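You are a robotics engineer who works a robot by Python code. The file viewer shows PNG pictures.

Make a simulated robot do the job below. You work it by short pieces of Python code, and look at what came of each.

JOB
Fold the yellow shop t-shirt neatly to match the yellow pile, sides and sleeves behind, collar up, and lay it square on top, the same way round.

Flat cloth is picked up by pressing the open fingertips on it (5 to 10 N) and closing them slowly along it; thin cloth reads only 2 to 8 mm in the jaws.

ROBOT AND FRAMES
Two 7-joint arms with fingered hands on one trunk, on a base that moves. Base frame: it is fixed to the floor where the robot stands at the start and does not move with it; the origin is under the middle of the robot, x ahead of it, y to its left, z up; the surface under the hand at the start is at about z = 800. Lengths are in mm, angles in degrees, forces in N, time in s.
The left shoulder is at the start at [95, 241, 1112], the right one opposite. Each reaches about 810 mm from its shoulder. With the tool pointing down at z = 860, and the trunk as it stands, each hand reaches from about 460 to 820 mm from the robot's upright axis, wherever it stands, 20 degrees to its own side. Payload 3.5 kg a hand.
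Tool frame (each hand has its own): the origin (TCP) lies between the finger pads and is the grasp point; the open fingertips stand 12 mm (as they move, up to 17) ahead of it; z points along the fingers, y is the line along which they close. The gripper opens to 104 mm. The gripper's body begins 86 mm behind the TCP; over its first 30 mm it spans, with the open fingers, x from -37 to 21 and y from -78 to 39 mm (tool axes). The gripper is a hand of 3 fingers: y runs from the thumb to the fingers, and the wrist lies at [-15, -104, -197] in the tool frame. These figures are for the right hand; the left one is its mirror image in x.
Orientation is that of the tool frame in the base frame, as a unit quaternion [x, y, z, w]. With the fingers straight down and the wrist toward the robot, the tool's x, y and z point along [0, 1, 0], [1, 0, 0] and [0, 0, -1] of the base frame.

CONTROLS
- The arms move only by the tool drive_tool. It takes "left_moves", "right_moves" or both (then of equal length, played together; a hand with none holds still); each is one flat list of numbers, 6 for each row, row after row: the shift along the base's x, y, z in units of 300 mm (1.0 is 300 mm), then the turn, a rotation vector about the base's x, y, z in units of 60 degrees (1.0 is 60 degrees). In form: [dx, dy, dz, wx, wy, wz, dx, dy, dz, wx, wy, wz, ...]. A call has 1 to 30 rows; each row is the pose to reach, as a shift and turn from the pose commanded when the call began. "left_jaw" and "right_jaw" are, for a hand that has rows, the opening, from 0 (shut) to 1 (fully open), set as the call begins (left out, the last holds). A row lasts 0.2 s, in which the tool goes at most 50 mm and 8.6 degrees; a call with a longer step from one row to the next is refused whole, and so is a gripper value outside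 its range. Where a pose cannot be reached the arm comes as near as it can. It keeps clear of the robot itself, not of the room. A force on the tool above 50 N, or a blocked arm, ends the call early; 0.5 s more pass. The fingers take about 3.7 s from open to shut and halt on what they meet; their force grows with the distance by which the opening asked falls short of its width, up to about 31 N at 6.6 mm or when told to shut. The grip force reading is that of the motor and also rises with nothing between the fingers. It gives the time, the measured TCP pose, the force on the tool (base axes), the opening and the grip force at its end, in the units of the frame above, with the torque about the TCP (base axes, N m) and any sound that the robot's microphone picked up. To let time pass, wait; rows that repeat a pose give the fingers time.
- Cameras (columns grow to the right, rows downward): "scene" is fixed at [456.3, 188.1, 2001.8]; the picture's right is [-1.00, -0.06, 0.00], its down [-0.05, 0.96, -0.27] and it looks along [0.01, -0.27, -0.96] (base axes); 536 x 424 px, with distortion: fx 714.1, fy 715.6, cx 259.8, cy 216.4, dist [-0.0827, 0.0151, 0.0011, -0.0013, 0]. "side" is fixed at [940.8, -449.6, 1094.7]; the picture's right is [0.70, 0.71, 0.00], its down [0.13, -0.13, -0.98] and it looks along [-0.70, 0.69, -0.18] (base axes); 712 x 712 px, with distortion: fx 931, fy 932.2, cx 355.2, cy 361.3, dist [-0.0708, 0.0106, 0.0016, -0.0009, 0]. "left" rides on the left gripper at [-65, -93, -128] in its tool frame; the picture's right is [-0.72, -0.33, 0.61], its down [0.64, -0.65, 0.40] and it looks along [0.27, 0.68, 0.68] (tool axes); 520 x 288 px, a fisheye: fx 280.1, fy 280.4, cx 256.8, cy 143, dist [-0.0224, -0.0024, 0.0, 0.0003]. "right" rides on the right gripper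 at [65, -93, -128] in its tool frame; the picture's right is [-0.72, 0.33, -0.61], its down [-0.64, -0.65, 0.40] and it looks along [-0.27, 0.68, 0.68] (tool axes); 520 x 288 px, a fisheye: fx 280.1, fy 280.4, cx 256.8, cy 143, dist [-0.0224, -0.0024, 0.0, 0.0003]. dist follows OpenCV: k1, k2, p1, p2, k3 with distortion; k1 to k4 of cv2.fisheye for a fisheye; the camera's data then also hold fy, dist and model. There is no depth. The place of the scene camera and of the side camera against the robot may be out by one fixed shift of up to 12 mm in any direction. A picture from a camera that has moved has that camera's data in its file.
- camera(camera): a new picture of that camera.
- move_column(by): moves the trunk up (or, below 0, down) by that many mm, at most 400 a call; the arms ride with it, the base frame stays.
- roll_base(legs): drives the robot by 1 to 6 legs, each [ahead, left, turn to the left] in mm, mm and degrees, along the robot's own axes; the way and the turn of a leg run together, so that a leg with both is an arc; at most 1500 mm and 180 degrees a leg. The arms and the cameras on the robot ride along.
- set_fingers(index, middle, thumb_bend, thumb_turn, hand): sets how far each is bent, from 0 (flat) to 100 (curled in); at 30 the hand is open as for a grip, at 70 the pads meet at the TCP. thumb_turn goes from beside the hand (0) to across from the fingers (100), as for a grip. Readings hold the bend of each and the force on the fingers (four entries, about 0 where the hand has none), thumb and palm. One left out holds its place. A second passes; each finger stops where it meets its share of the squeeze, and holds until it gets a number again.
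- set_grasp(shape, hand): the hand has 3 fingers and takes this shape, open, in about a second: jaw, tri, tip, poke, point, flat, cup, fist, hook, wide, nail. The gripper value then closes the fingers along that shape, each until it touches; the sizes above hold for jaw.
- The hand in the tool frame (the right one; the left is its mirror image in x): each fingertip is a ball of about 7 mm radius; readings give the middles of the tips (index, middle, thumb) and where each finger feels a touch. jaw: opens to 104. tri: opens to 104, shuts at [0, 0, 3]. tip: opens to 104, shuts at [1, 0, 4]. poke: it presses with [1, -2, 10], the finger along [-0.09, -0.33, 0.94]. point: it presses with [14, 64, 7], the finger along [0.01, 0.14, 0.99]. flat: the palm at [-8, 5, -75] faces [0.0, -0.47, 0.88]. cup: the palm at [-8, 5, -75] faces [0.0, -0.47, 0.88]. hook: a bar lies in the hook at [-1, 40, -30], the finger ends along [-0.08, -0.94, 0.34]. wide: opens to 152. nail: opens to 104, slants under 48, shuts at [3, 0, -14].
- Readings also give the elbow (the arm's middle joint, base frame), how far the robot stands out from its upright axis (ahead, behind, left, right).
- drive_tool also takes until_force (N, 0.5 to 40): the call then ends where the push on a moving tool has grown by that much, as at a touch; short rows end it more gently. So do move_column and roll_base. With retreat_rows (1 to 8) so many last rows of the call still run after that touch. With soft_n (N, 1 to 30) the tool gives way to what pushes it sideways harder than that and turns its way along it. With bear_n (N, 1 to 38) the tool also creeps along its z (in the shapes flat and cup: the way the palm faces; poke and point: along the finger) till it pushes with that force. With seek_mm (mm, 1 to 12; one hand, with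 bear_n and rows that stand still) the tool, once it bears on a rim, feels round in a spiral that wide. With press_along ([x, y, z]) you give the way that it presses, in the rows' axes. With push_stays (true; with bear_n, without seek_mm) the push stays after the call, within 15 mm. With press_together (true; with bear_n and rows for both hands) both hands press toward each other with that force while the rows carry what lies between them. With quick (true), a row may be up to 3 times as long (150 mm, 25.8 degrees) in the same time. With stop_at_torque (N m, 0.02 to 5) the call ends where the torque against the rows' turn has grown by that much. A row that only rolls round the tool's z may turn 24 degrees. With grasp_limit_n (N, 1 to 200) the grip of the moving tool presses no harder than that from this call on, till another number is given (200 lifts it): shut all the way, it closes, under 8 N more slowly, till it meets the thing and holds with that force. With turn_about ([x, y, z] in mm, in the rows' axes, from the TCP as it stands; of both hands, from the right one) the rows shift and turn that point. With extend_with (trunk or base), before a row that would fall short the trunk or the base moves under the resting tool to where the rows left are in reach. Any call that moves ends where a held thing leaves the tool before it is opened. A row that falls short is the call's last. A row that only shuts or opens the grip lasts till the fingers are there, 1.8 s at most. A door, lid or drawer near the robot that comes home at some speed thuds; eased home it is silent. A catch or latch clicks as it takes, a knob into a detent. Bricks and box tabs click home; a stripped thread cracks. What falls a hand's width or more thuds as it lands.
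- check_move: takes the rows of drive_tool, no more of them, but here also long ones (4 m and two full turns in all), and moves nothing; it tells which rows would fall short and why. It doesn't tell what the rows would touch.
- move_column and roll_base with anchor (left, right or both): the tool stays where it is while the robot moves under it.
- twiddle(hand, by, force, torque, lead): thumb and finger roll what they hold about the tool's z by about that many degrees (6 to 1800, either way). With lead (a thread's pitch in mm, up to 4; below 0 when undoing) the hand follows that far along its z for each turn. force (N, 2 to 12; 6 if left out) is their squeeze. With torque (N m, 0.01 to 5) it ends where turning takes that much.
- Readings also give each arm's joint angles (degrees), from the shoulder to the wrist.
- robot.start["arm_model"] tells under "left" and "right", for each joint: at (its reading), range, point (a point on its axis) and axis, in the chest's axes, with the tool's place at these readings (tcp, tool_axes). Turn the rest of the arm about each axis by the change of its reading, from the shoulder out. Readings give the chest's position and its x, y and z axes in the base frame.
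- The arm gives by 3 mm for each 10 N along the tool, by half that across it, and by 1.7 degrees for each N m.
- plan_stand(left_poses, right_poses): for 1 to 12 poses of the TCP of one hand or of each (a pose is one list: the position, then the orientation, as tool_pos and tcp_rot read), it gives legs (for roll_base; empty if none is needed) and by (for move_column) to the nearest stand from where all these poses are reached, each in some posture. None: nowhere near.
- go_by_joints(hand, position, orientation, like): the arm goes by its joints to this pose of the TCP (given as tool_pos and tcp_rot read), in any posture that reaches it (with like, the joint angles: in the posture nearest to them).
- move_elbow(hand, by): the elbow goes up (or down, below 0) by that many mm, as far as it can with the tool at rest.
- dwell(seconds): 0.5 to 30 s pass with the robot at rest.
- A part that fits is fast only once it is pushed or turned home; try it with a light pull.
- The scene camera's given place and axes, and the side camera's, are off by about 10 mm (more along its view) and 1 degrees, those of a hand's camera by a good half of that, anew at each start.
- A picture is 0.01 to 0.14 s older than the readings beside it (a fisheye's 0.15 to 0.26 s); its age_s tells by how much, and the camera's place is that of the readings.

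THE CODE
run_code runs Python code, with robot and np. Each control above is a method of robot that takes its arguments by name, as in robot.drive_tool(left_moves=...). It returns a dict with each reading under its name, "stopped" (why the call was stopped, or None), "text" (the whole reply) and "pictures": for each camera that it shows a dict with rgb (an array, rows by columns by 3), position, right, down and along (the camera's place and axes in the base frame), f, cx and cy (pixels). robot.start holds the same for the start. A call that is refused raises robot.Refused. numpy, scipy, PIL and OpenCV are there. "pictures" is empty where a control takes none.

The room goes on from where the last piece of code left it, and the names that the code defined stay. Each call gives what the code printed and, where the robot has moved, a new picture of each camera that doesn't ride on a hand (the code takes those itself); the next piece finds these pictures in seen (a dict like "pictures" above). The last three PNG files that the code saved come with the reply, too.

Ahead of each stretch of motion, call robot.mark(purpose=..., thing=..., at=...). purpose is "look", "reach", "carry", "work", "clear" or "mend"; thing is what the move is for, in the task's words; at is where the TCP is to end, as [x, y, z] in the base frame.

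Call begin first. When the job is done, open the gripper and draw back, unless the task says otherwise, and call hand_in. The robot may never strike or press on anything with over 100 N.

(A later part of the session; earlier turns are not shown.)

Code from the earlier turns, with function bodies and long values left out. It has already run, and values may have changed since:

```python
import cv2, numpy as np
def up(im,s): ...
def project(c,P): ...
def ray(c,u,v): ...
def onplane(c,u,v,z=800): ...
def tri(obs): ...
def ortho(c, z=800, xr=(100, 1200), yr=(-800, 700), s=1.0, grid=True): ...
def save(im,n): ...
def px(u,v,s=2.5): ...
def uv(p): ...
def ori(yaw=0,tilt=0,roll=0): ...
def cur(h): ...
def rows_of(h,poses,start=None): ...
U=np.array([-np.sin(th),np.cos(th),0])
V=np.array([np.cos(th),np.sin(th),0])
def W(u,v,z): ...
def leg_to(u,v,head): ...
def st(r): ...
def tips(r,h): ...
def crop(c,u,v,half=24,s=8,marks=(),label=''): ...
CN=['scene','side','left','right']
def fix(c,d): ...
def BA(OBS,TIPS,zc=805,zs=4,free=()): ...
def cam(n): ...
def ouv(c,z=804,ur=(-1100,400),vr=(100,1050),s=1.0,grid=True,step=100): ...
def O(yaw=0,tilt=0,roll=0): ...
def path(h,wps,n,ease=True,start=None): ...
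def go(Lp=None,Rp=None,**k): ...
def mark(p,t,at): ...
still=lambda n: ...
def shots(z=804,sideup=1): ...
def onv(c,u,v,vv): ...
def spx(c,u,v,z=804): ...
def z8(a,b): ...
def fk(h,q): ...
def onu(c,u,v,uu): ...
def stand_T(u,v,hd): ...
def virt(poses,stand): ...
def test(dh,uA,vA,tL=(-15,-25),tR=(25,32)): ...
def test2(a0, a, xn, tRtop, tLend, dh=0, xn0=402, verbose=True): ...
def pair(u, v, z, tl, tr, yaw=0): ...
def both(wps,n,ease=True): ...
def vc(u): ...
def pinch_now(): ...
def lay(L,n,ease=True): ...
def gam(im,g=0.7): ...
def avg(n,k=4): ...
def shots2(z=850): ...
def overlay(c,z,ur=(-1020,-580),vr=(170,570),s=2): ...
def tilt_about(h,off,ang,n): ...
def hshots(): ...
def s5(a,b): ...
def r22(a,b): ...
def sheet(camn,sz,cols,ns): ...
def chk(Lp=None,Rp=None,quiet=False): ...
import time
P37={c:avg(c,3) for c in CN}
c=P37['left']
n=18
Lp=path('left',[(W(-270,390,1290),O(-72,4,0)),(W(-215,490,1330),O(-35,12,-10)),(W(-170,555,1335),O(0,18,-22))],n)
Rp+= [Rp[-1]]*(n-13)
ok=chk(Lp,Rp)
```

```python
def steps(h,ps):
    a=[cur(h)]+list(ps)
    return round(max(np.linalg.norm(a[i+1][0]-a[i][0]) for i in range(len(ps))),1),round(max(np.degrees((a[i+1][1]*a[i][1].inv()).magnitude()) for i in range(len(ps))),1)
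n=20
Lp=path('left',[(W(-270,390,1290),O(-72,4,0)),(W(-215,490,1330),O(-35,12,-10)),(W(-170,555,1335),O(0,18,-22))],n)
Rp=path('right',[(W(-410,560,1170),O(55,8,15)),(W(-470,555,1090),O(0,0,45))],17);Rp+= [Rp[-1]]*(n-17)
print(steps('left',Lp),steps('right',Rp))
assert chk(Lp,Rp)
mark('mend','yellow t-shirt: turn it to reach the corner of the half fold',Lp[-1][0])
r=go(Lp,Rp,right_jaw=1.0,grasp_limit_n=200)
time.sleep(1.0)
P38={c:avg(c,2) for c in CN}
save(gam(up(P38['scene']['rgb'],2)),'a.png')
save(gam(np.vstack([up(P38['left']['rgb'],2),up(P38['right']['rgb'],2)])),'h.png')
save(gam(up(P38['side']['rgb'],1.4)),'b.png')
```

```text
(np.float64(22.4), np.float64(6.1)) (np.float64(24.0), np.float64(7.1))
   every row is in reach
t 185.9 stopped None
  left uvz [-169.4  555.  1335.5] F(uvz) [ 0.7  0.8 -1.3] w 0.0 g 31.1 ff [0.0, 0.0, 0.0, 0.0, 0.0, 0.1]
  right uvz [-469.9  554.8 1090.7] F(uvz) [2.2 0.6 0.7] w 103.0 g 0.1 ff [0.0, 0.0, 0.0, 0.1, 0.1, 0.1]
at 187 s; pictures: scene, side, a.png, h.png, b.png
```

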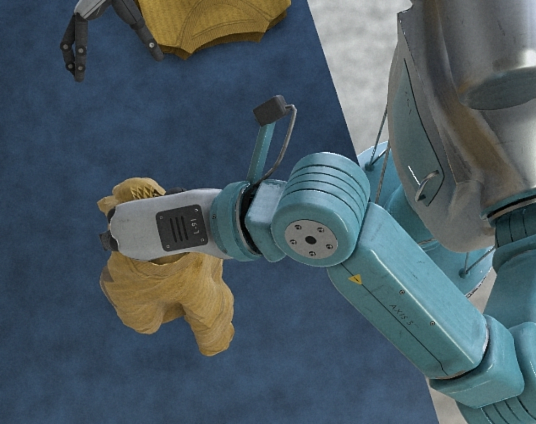

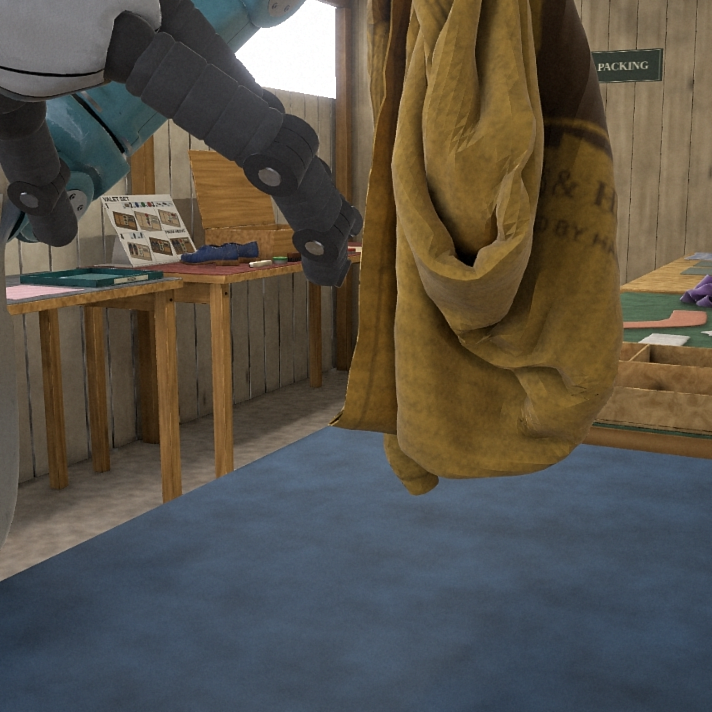

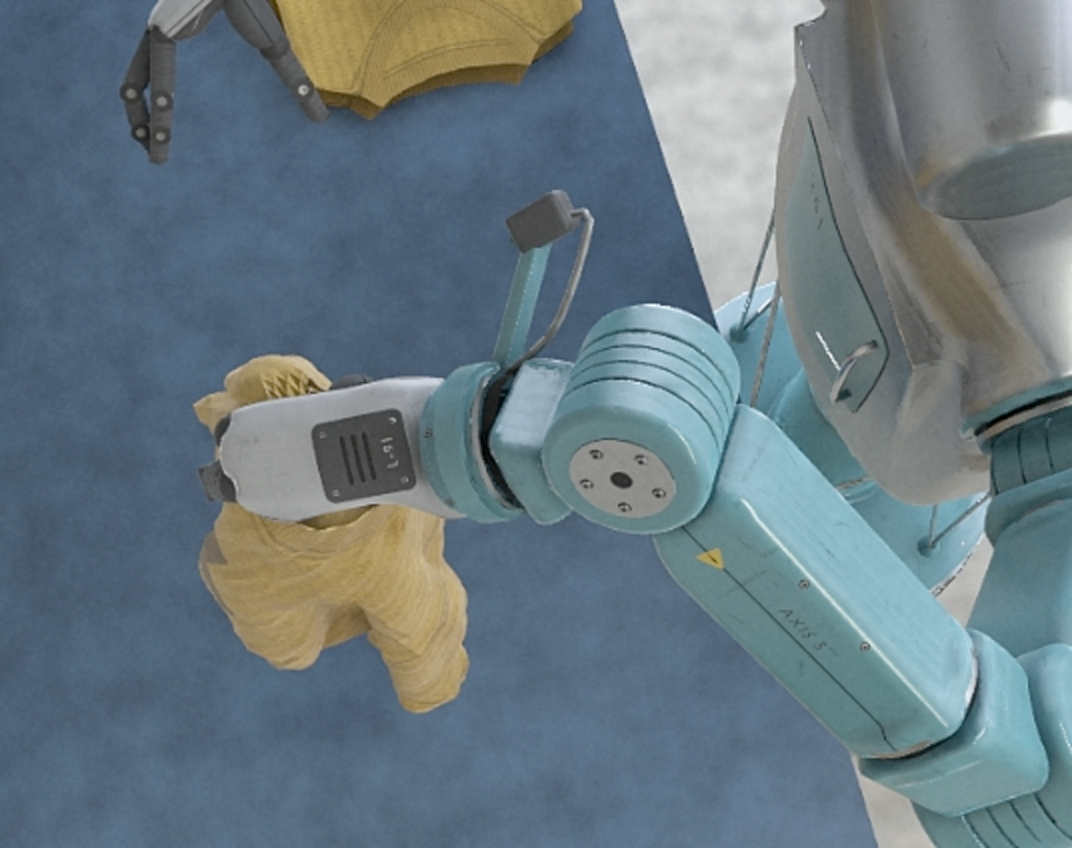

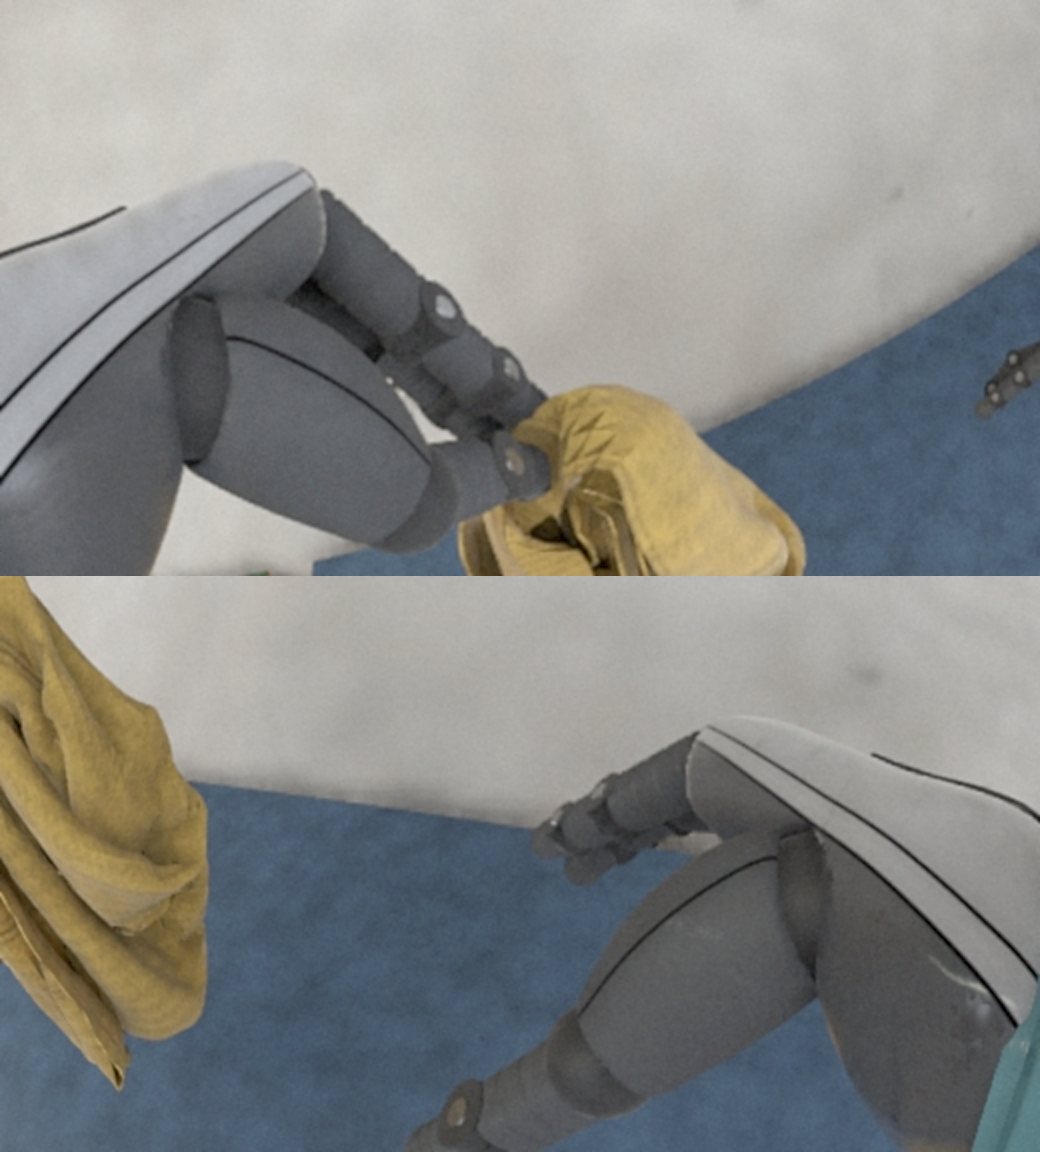

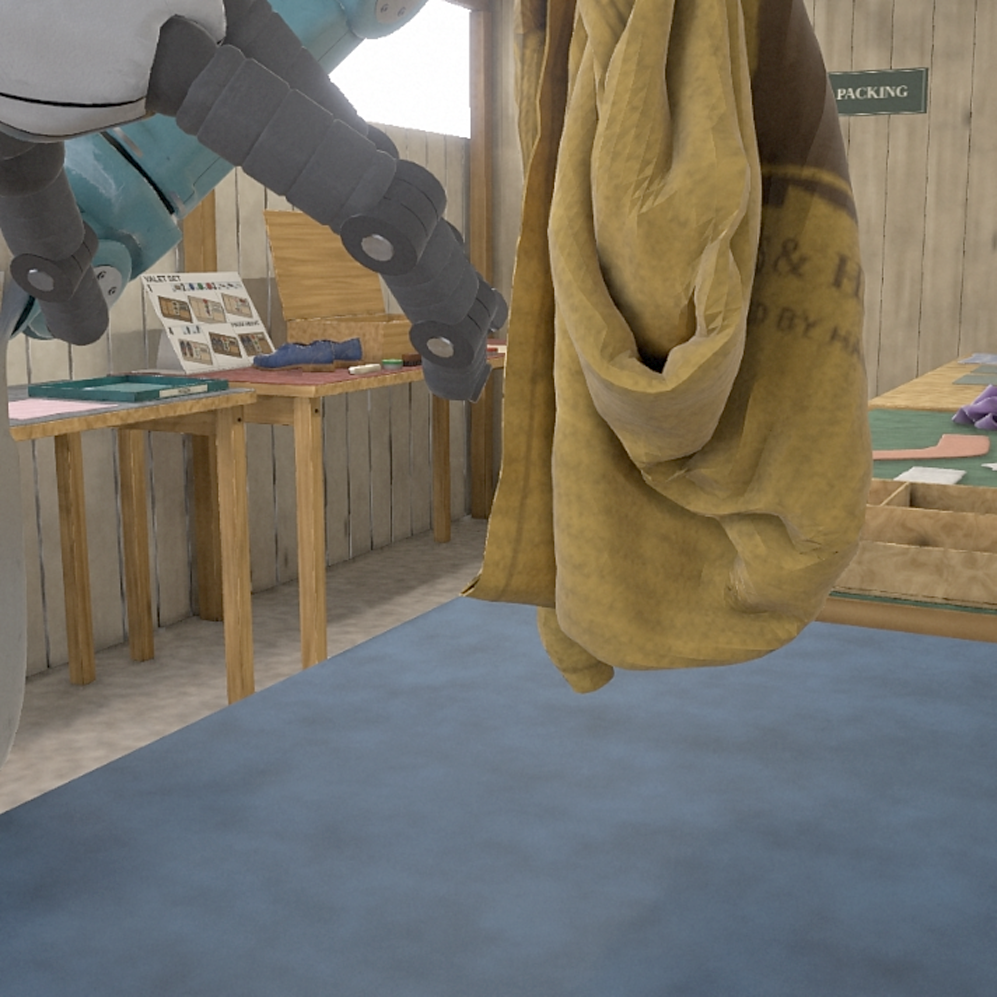

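```python
time.sleep(3.0)
P39={c:avg(c,3) for c in ('side','right')}
def crop(c,x0,y0,x1,y1,s,step=20):
    im=gam(up(c['rgb'][y0:y1,x0:x1],s)).copy()
    for x in range((x0//step+1)*step,x1,step):
        q=int((x-x0+.5)*s);cv2.line(im,(q,0),(q,8),(255,0,0),1);cv2.putText(im,str(x),(q-12,22),0,0.45,(255,0,0),1)
    for y in range((y0//step+1)*step,y1,step):
        q=int((y-y0+.5)*s);cv2.line(im,(0,q),(8,q),(255,0,0),1);cv2.putText(im,str(y),(10,q+4),0,0.45,(255,0,0),1)
    return im
save(crop(P39['side'],320,60,640,500,2.5,40),'a.png');save(crop(P39['right'],0,20,160,270,4.4),'b.png')
```

```text
at 187 s; pictures: a.png, b.png
```

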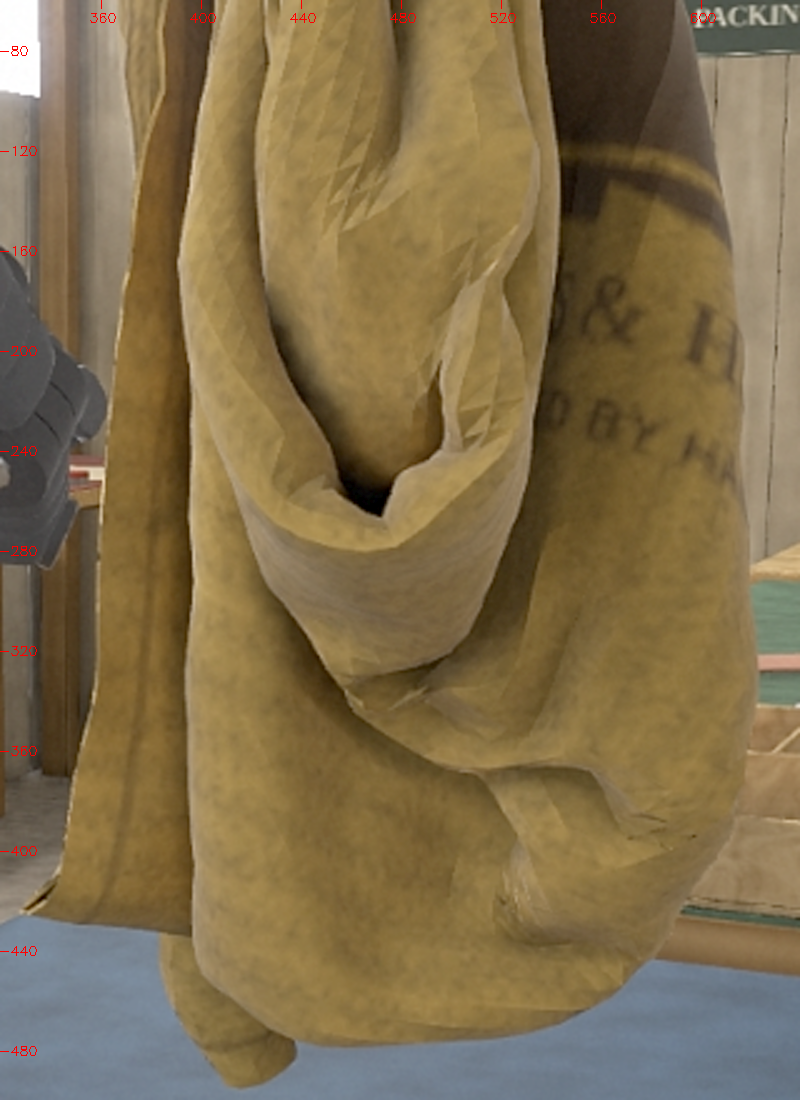

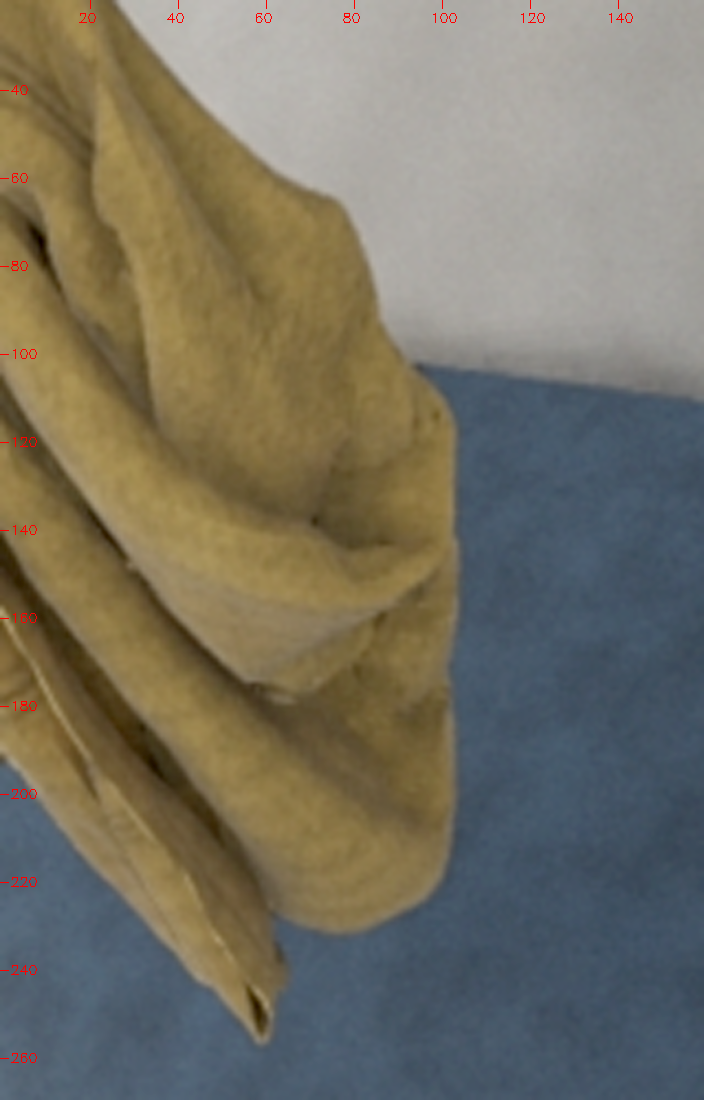

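```python
s_,r_=P39['side'],P39['right']
for nm,a,b in [('hem corner',(330,425),(59,256)),('rim bottom outer',(468,279),(82,157)),('rim inner',(472,266),(80,150)),('kink',(460,336),(58,175)),('rim right',(527,225),(101,140)),('rim left',(420,250),(55,150))]:
    p,e=tri([(s_,*a),(r_,*b)]);print(nm,uv(p),e)
print(uv(s_['position']),uv(r_['position']))
```

```text
hem corner [-209.4  470.9  947. ] [1.2, 1.2]
rim bottom outer [-248.6  577.1 1047.9] [4.5, 4.5]
rim inner [-247.9  579.6 1055.5] [3.8, 3.8]
kink [-185.7  553.7 1010.3] [1.7, 1.7]
rim right [-268.2  607.1 1068.9] [17.1, 17.1]
rim left [-242.2  551.4 1069.4] [4.0, 4.0]
[-730.5  754.9 1101.4] [-513.7  464.3 1223.7]
at 187 s; pictures: none, as the robot has not moved
```

```python
qg=O(18,0,52);pg=W(-224,570,1050);zz=qg.apply([0,0,1])
Rp=path('right',[(pg-95*zz+np.array([0,0,-25]),O(14,0,52)),(pg,qg)],12)
print(steps('right',Rp))
assert chk(None,Rp)
mark('reach','yellow t-shirt: corner of the half fold',pg)
r=go(None,Rp)
P40={c:cam(c) for c in ('side','right')}
save(gam(up(P40['side']['rgb'][0:520,200:700],2)),'a.png');save(gam(up(P40['right']['rgb'],2.4)),'b.png')
```

```text
(np.float64(26.0), np.float64(2.3))
   every row is in reach
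t 190.1 stopped None
  left uvz [-170.   555.4 1335. ] F(uvz) [ 1.   0.8 -1.2] w 0.0 g 30.9 ff [0.0, 0.0, 0.1, 0.1, 0.0, 0.0]
  right uvz [-223.7  569.8 1049.7] F(uvz) [1.5 0.3 1.1] w 103.0 g 0.0 ff [0.1, 0.0, 0.0, 0.0, 0.0, 0.0]
at 190 s; pictures: scene, side, a.png, b.png
```

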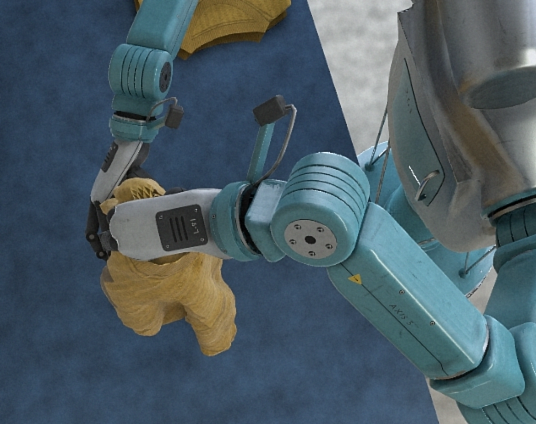

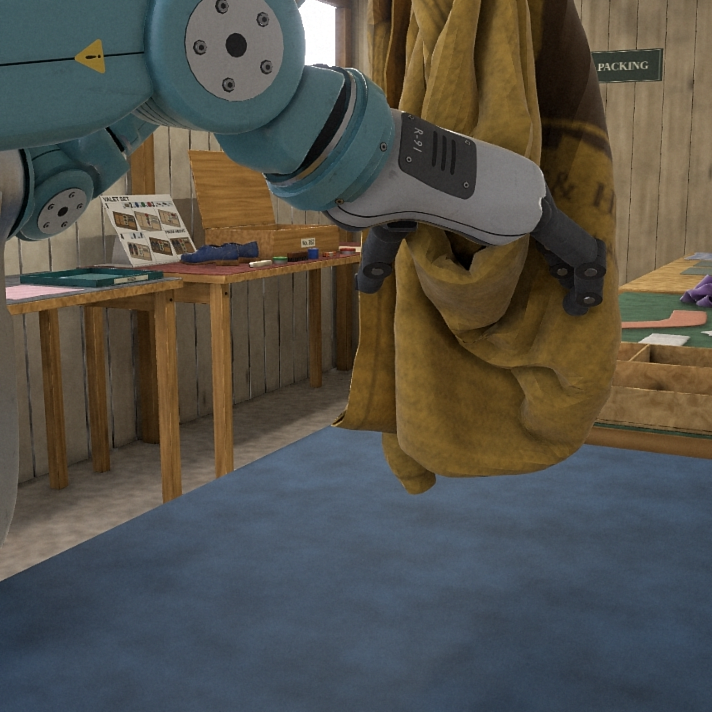

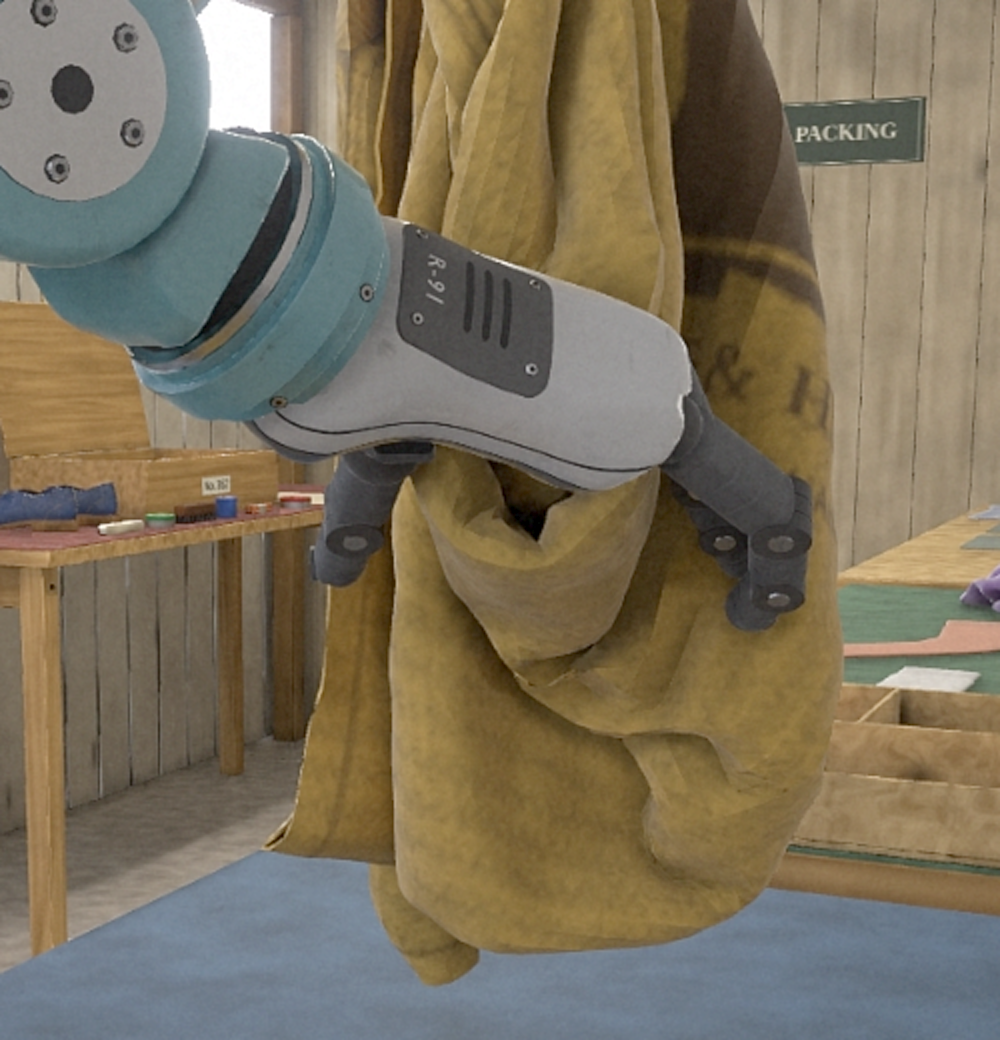

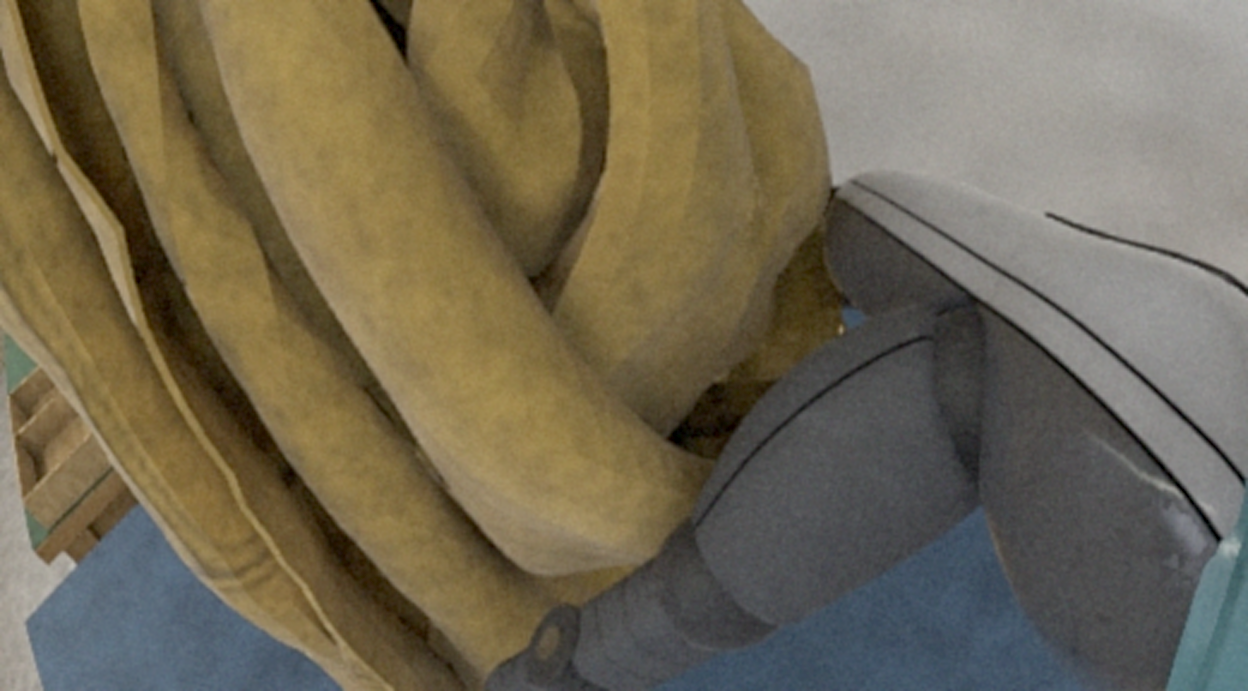

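```python
for a,b in [((440,474),(72,229)),((398,380),(52,208)),((397,300),(28,178))]:
    p,e=tri([(s_,*a),(r_,*b)]);print(uv(p),e)
mark('reach','yellow t-shirt: corner of the half fold',pg)
r=st(robot.drive_tool(right_moves=still(12),right_jaw=0.0))
print(r['right_fingertips'])
P41={c:cam(c) for c in ('side','right')}
save(gam(up(P41['side']['rgb'][0:520,200:700],2)),'a.png');save(gam(up(P41['right']['rgb'],2.4)),'b.png')
```

```text
[-149.9  524.4  903.1] [2.3, 2.3]
[-186.3  514.   980.9] [4.9, 4.9]
[-183.8  513.8 1035.9] [8.1, 8.1]
t 198.0 stopped None
  left uvz [-169.9  555.3 1334.9] F(uvz) [ 1.2  1.1 -1.9] w 0.0 g 30.8 ff [0.1, 0.0, 0.0, 0.0, 0.0, 0.1]
  right uvz [-223.8  569.9 1049.7] F(uvz) [2.1 0.1 1.7] w 19.7 g 31.2 ff [0.1, 0.1, 0.1, 0.1, 0.1, 0.0]
[[4.8, 32.5, 7.5], [-10.4, -8.9, -1.0], [7.7, 13.2, -7.2]]
at 198 s; pictures: scene, side, a.png, b.png
```

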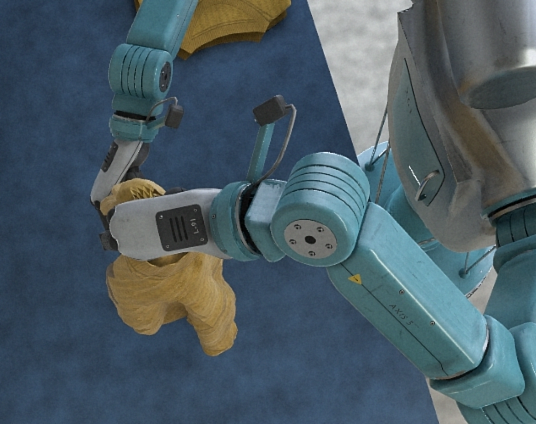

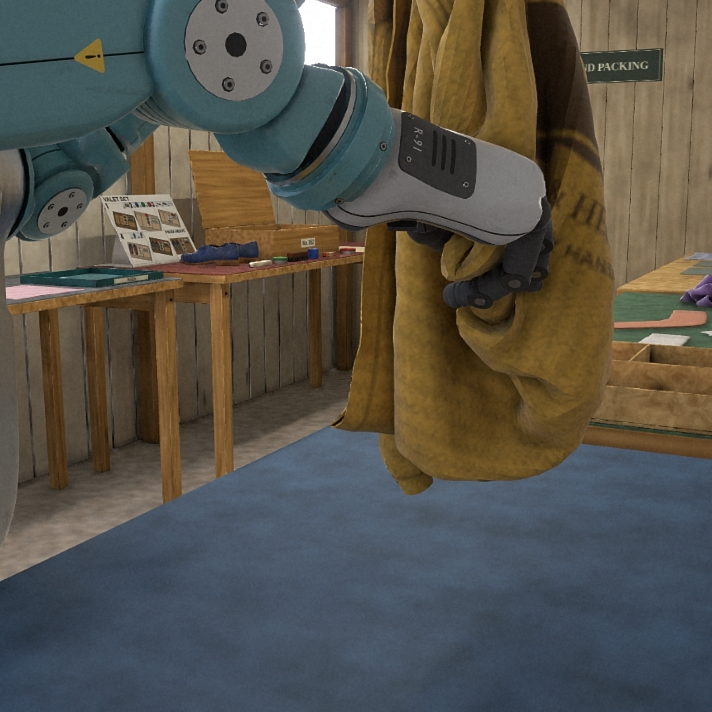

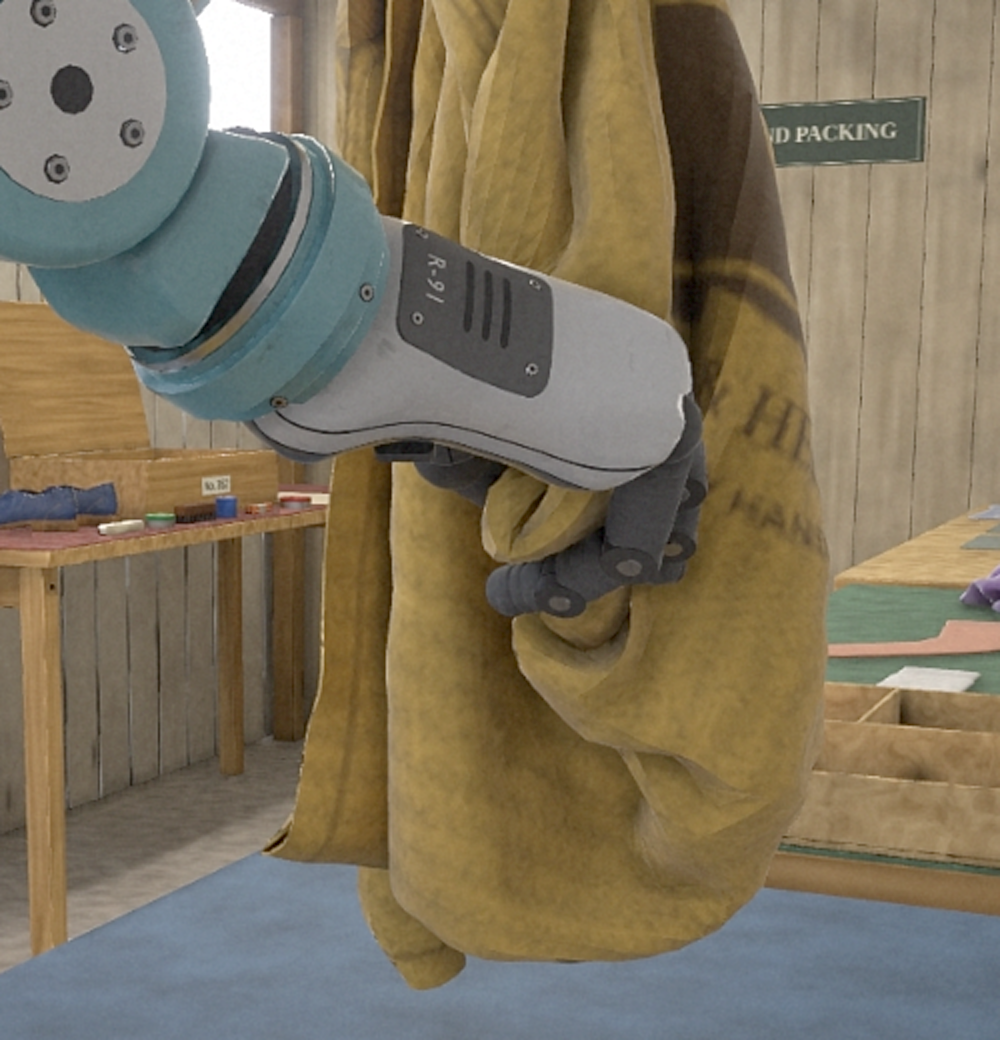

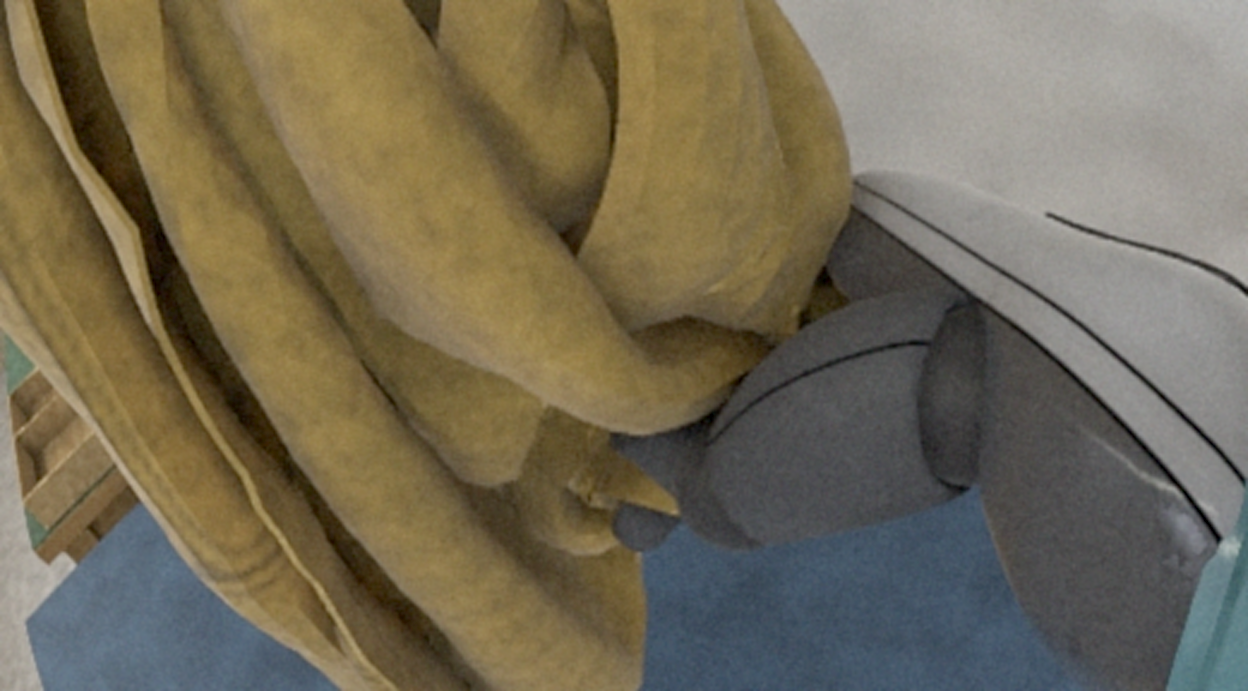

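```python
n=18
Lp=path('left',[(W(-150,610,1325),O(0,22,-25))],n)
Rp=path('right',[(W(-335,580,1100),O(10,8,45)),(W(-430,592,1215),O(3,16,35)),(W(-455,598,1355),O(0,22,22))],n)
print(steps('left',Lp),steps('right',Rp),[int(np.linalg.norm(a[0]-b[0])) for a,b in zip(Lp,Rp)])
assert chk(Lp,Rp)
mark('mend','yellow t-shirt: spread it so the far side hangs open',Rp[-1][0])
r=go(Lp,Rp)
print(r['right_fingertips'])
time.sleep(1.0)
P42={c:avg(c,2) for c in CN}
save(gam(up(P42['scene']['rgb'],2)),'a.png')
save(gam(np.vstack([up(P42['left']['rgb'],2),up(P42['right']['rgb'],2)])),'h.png')
save(gam(up(P42['side']['rgb'],1.4)),'b.png')
```

```text
(np.float64(4.1), np.float64(0.3)) (np.float64(30.6), np.float64(3.5)) [289, 288, 288, 287, 287, 288, 289, 290, 293, 295, 295, 295, 295, 297, 299, 302, 304, 306]
   every row is in reach
t 202.1 stopped None
  left uvz [-153.6  609.2 1327.1] F(uvz) [-7.6  0.7  1.4] w 0.0 g 31.0 ff [0.0, 0.1, 0.1, 0.0, 0.0, 0.1]
  right uvz [-451.9  596.6 1353. ] F(uvz) [10.3  0.7 -4.4] w 19.2 g 30.8 ff [0.0, 0.0, 0.0, 0.0, 0.0, 0.0]
[[6.8, 32.9, 6.6], [-9.6, -10.0, -1.6], [8.3, 13.2, -5.7]]
at 203 s; pictures: scene, side, a.png, h.png, b.png
```

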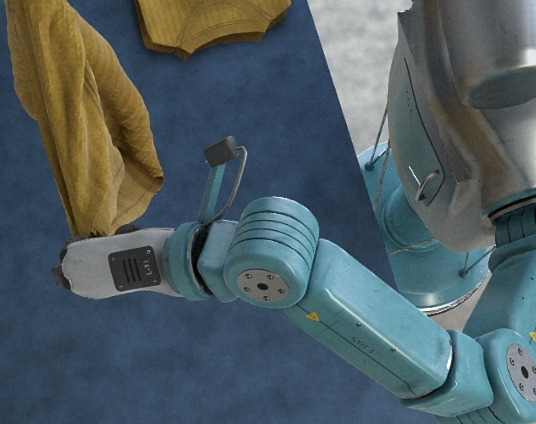

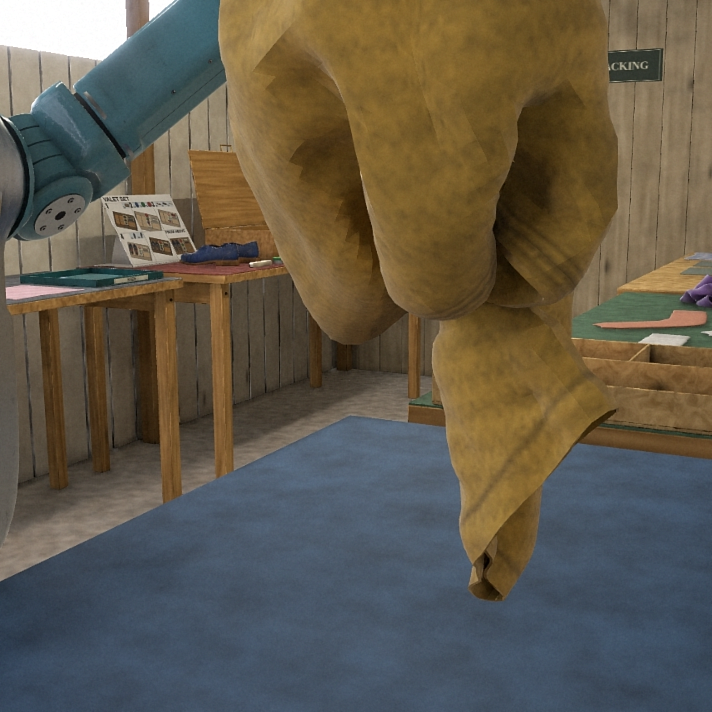

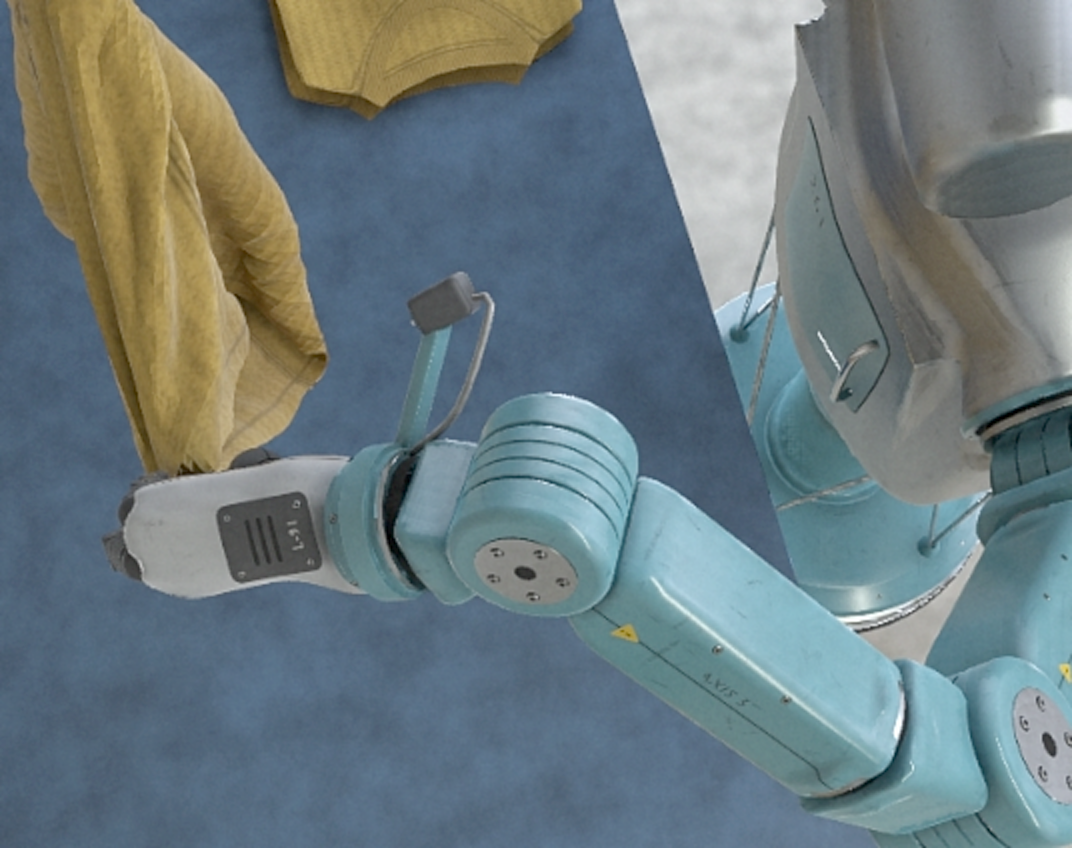

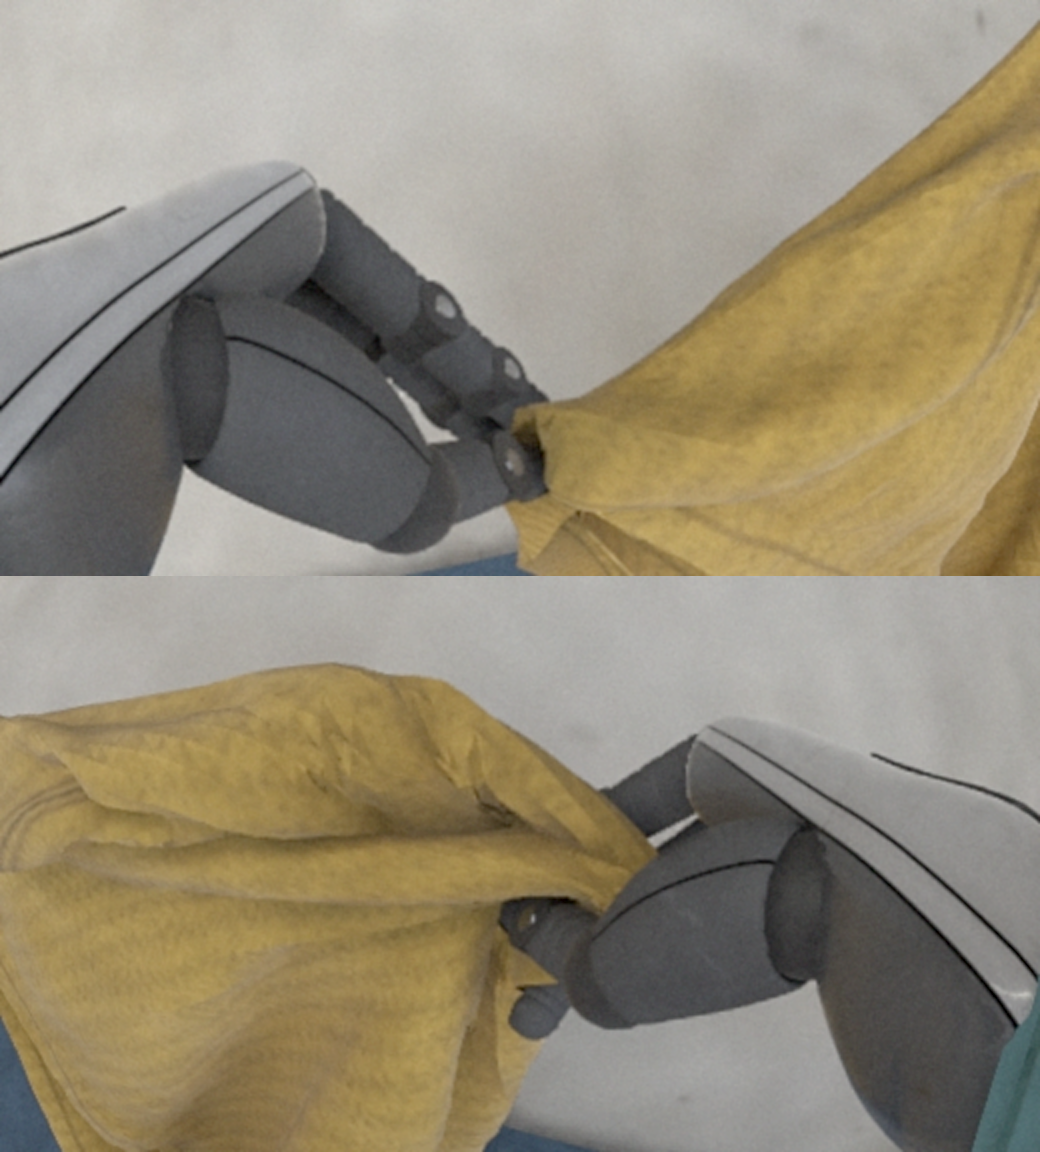

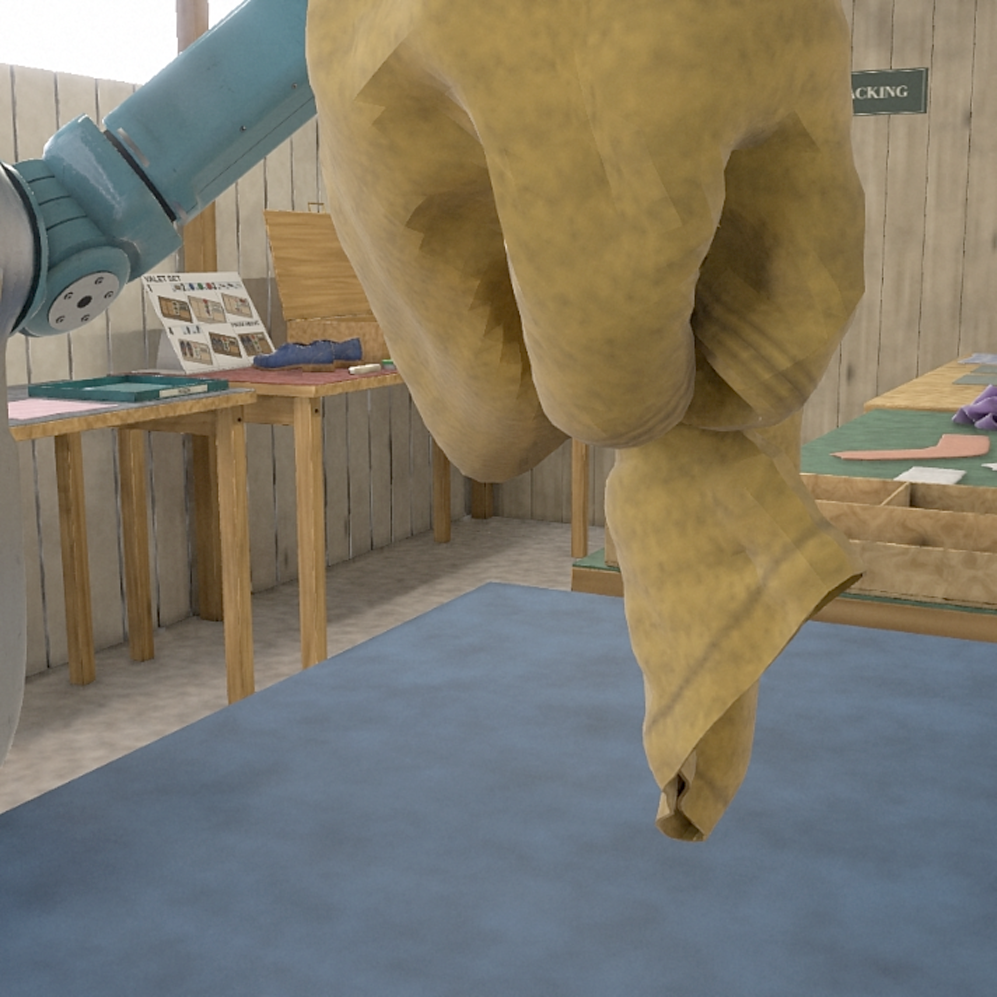

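```python
c=P42['side']
def onu(c,px,py,u):
    d=ray(c,px,py);t=(u-uv(c['position'])[0])/(d@U);return uv(c['position']+t*d)
def onv(c,px,py,v):
    d=ray(c,px,py);t=(v-uv(c['position'])[1])/(d@V);return uv(c['position']+t*d)
for nm,p in [('mid lobe',(440,319)),('left lobe',(350,345)),('right lobe',(560,303)),('cuff low',(615,410)),('cuff top',(487,600)),('right side',(617,160)),('left side',(222,30))]:
    print(nm,[tuple(int(x) for x in onu(c,*p,u)) for u in (-440,-400,-350,-300,-250)])
sc=P42['scene']
for z in (1050,1100,1150): print(z,uv(onplane(sc,163,180,z)),uv(onplane(sc,146,108,z)),uv(onplane(sc,15,90,z)))
```

```text
mid lobe [(-440, 639, 1057), (-400, 623, 1051), (-350, 604, 1043), (-300, 584, 1036), (-250, 564, 1028)]
left lobe [(-440, 605, 1046), (-400, 585, 1038), (-350, 559, 1028), (-300, 533, 1019), (-250, 507, 1009)]
right lobe [(-440, 680, 1065), (-400, 670, 1060), (-350, 657, 1053), (-300, 644, 1047), (-250, 632, 1041)]
cuff low [(-440, 699, 1032), (-400, 691, 1022), (-350, 682, 1010), (-300, 672, 998), (-250, 663, 986)]
cuff top [(-440, 658, 959), (-400, 645, 940), (-350, 629, 915), (-300, 612, 891), (-250, 595, 867)]
right side [(-440, 696, 1109), (-400, 688, 1110), (-350, 678, 1111), (-300, 668, 1113), (-250, 658, 1114)]
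left side [(-440, 554, 1158), (-400, 526, 1165), (-350, 492, 1175), (-300, 457, 1185), (-250, 422, 1195)]
1050 [-298.1  532.8 1050. ] [-412.8  533.2 1050. ] [-491.4  716.7 1050. ]
1100 [-280.4  530.2 1100. ] [-389.2  530.6 1100. ] [-463.8  704.6 1100. ]
1150 [-262.8  527.6 1150. ] [-365.7  528.  1150. ] [-436.2  692.5 1150. ]
at 203 s; pictures: none, as the robot has not moved
```

```python
def two(wps,n,ease=True,sl=None,sr=None):
    return path('left',[w[0] for w in wps],n,ease,start=sl),path('right',[w[1] for w in wps],n,ease,start=sr)
def LR(v,z,tilt,uL=-150,gap=293,dz=20,dv=0):
    return (W(uL,v,z),O(0,tilt,-25)),(W(uL-gap,v+dv,z+dz),O(0,tilt,22))
for v0,v1 in ((440,790),(420,810),(460,780)):
    A=two([LR(500,1280,10),LR(v0,1170,0)],9)
    B=two([LR(v0+45,1090,0,dv=10),LR((v0+v1)/2+40,950,6,dv=25,dz=12),LR(v1,845,14,dv=30,dz=5)],15,sl=A[0][-1],sr=A[1][-1])
    Lp,Rp=A[0]+B[0],A[1]+B[1];print(v0,v1,steps('left',Lp),steps('right',Rp));chk(Lp,Rp)
```

```text
440 790 (np.float64(41.3), np.float64(3.2)) (np.float64(43.4), np.float64(3.3))
   right hand would fall short: row 23, 24 (row 23: the arm is stretched; short by 20.0 mm and 1.0 degrees; the last pose is in reach with the trunk moved by -150.0 mm; with
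420 810 (np.float64(44.3), np.float64(3.4)) (np.float64(46.4), np.float64(3.5))
   left hand would fall short: row 23, 24 (row 23: the arm is stretched; short by 6.0 mm and 0.0 degrees; the last pose is in reach with the trunk moved by -150.0 mm; with e | right hand would fall short: row 22, 23, 24 (row 22: the arm is stretched; short by 14.0 mm and 1.0 degrees; the last pose is in reach with the trunk moved by -100.0 mm; 
460 780 (np.float64(39.1), np.float64(3.1)) (np.float64(41.3), np.float64(3.2))
   right hand would fall short: row 23, 24 (row 23: the arm is stretched; short by 9.0 mm and 0.0 degrees; the last pose is in reach with the trunk moved by -150.0 mm; with
at 203 s; pictures: scene, side
```

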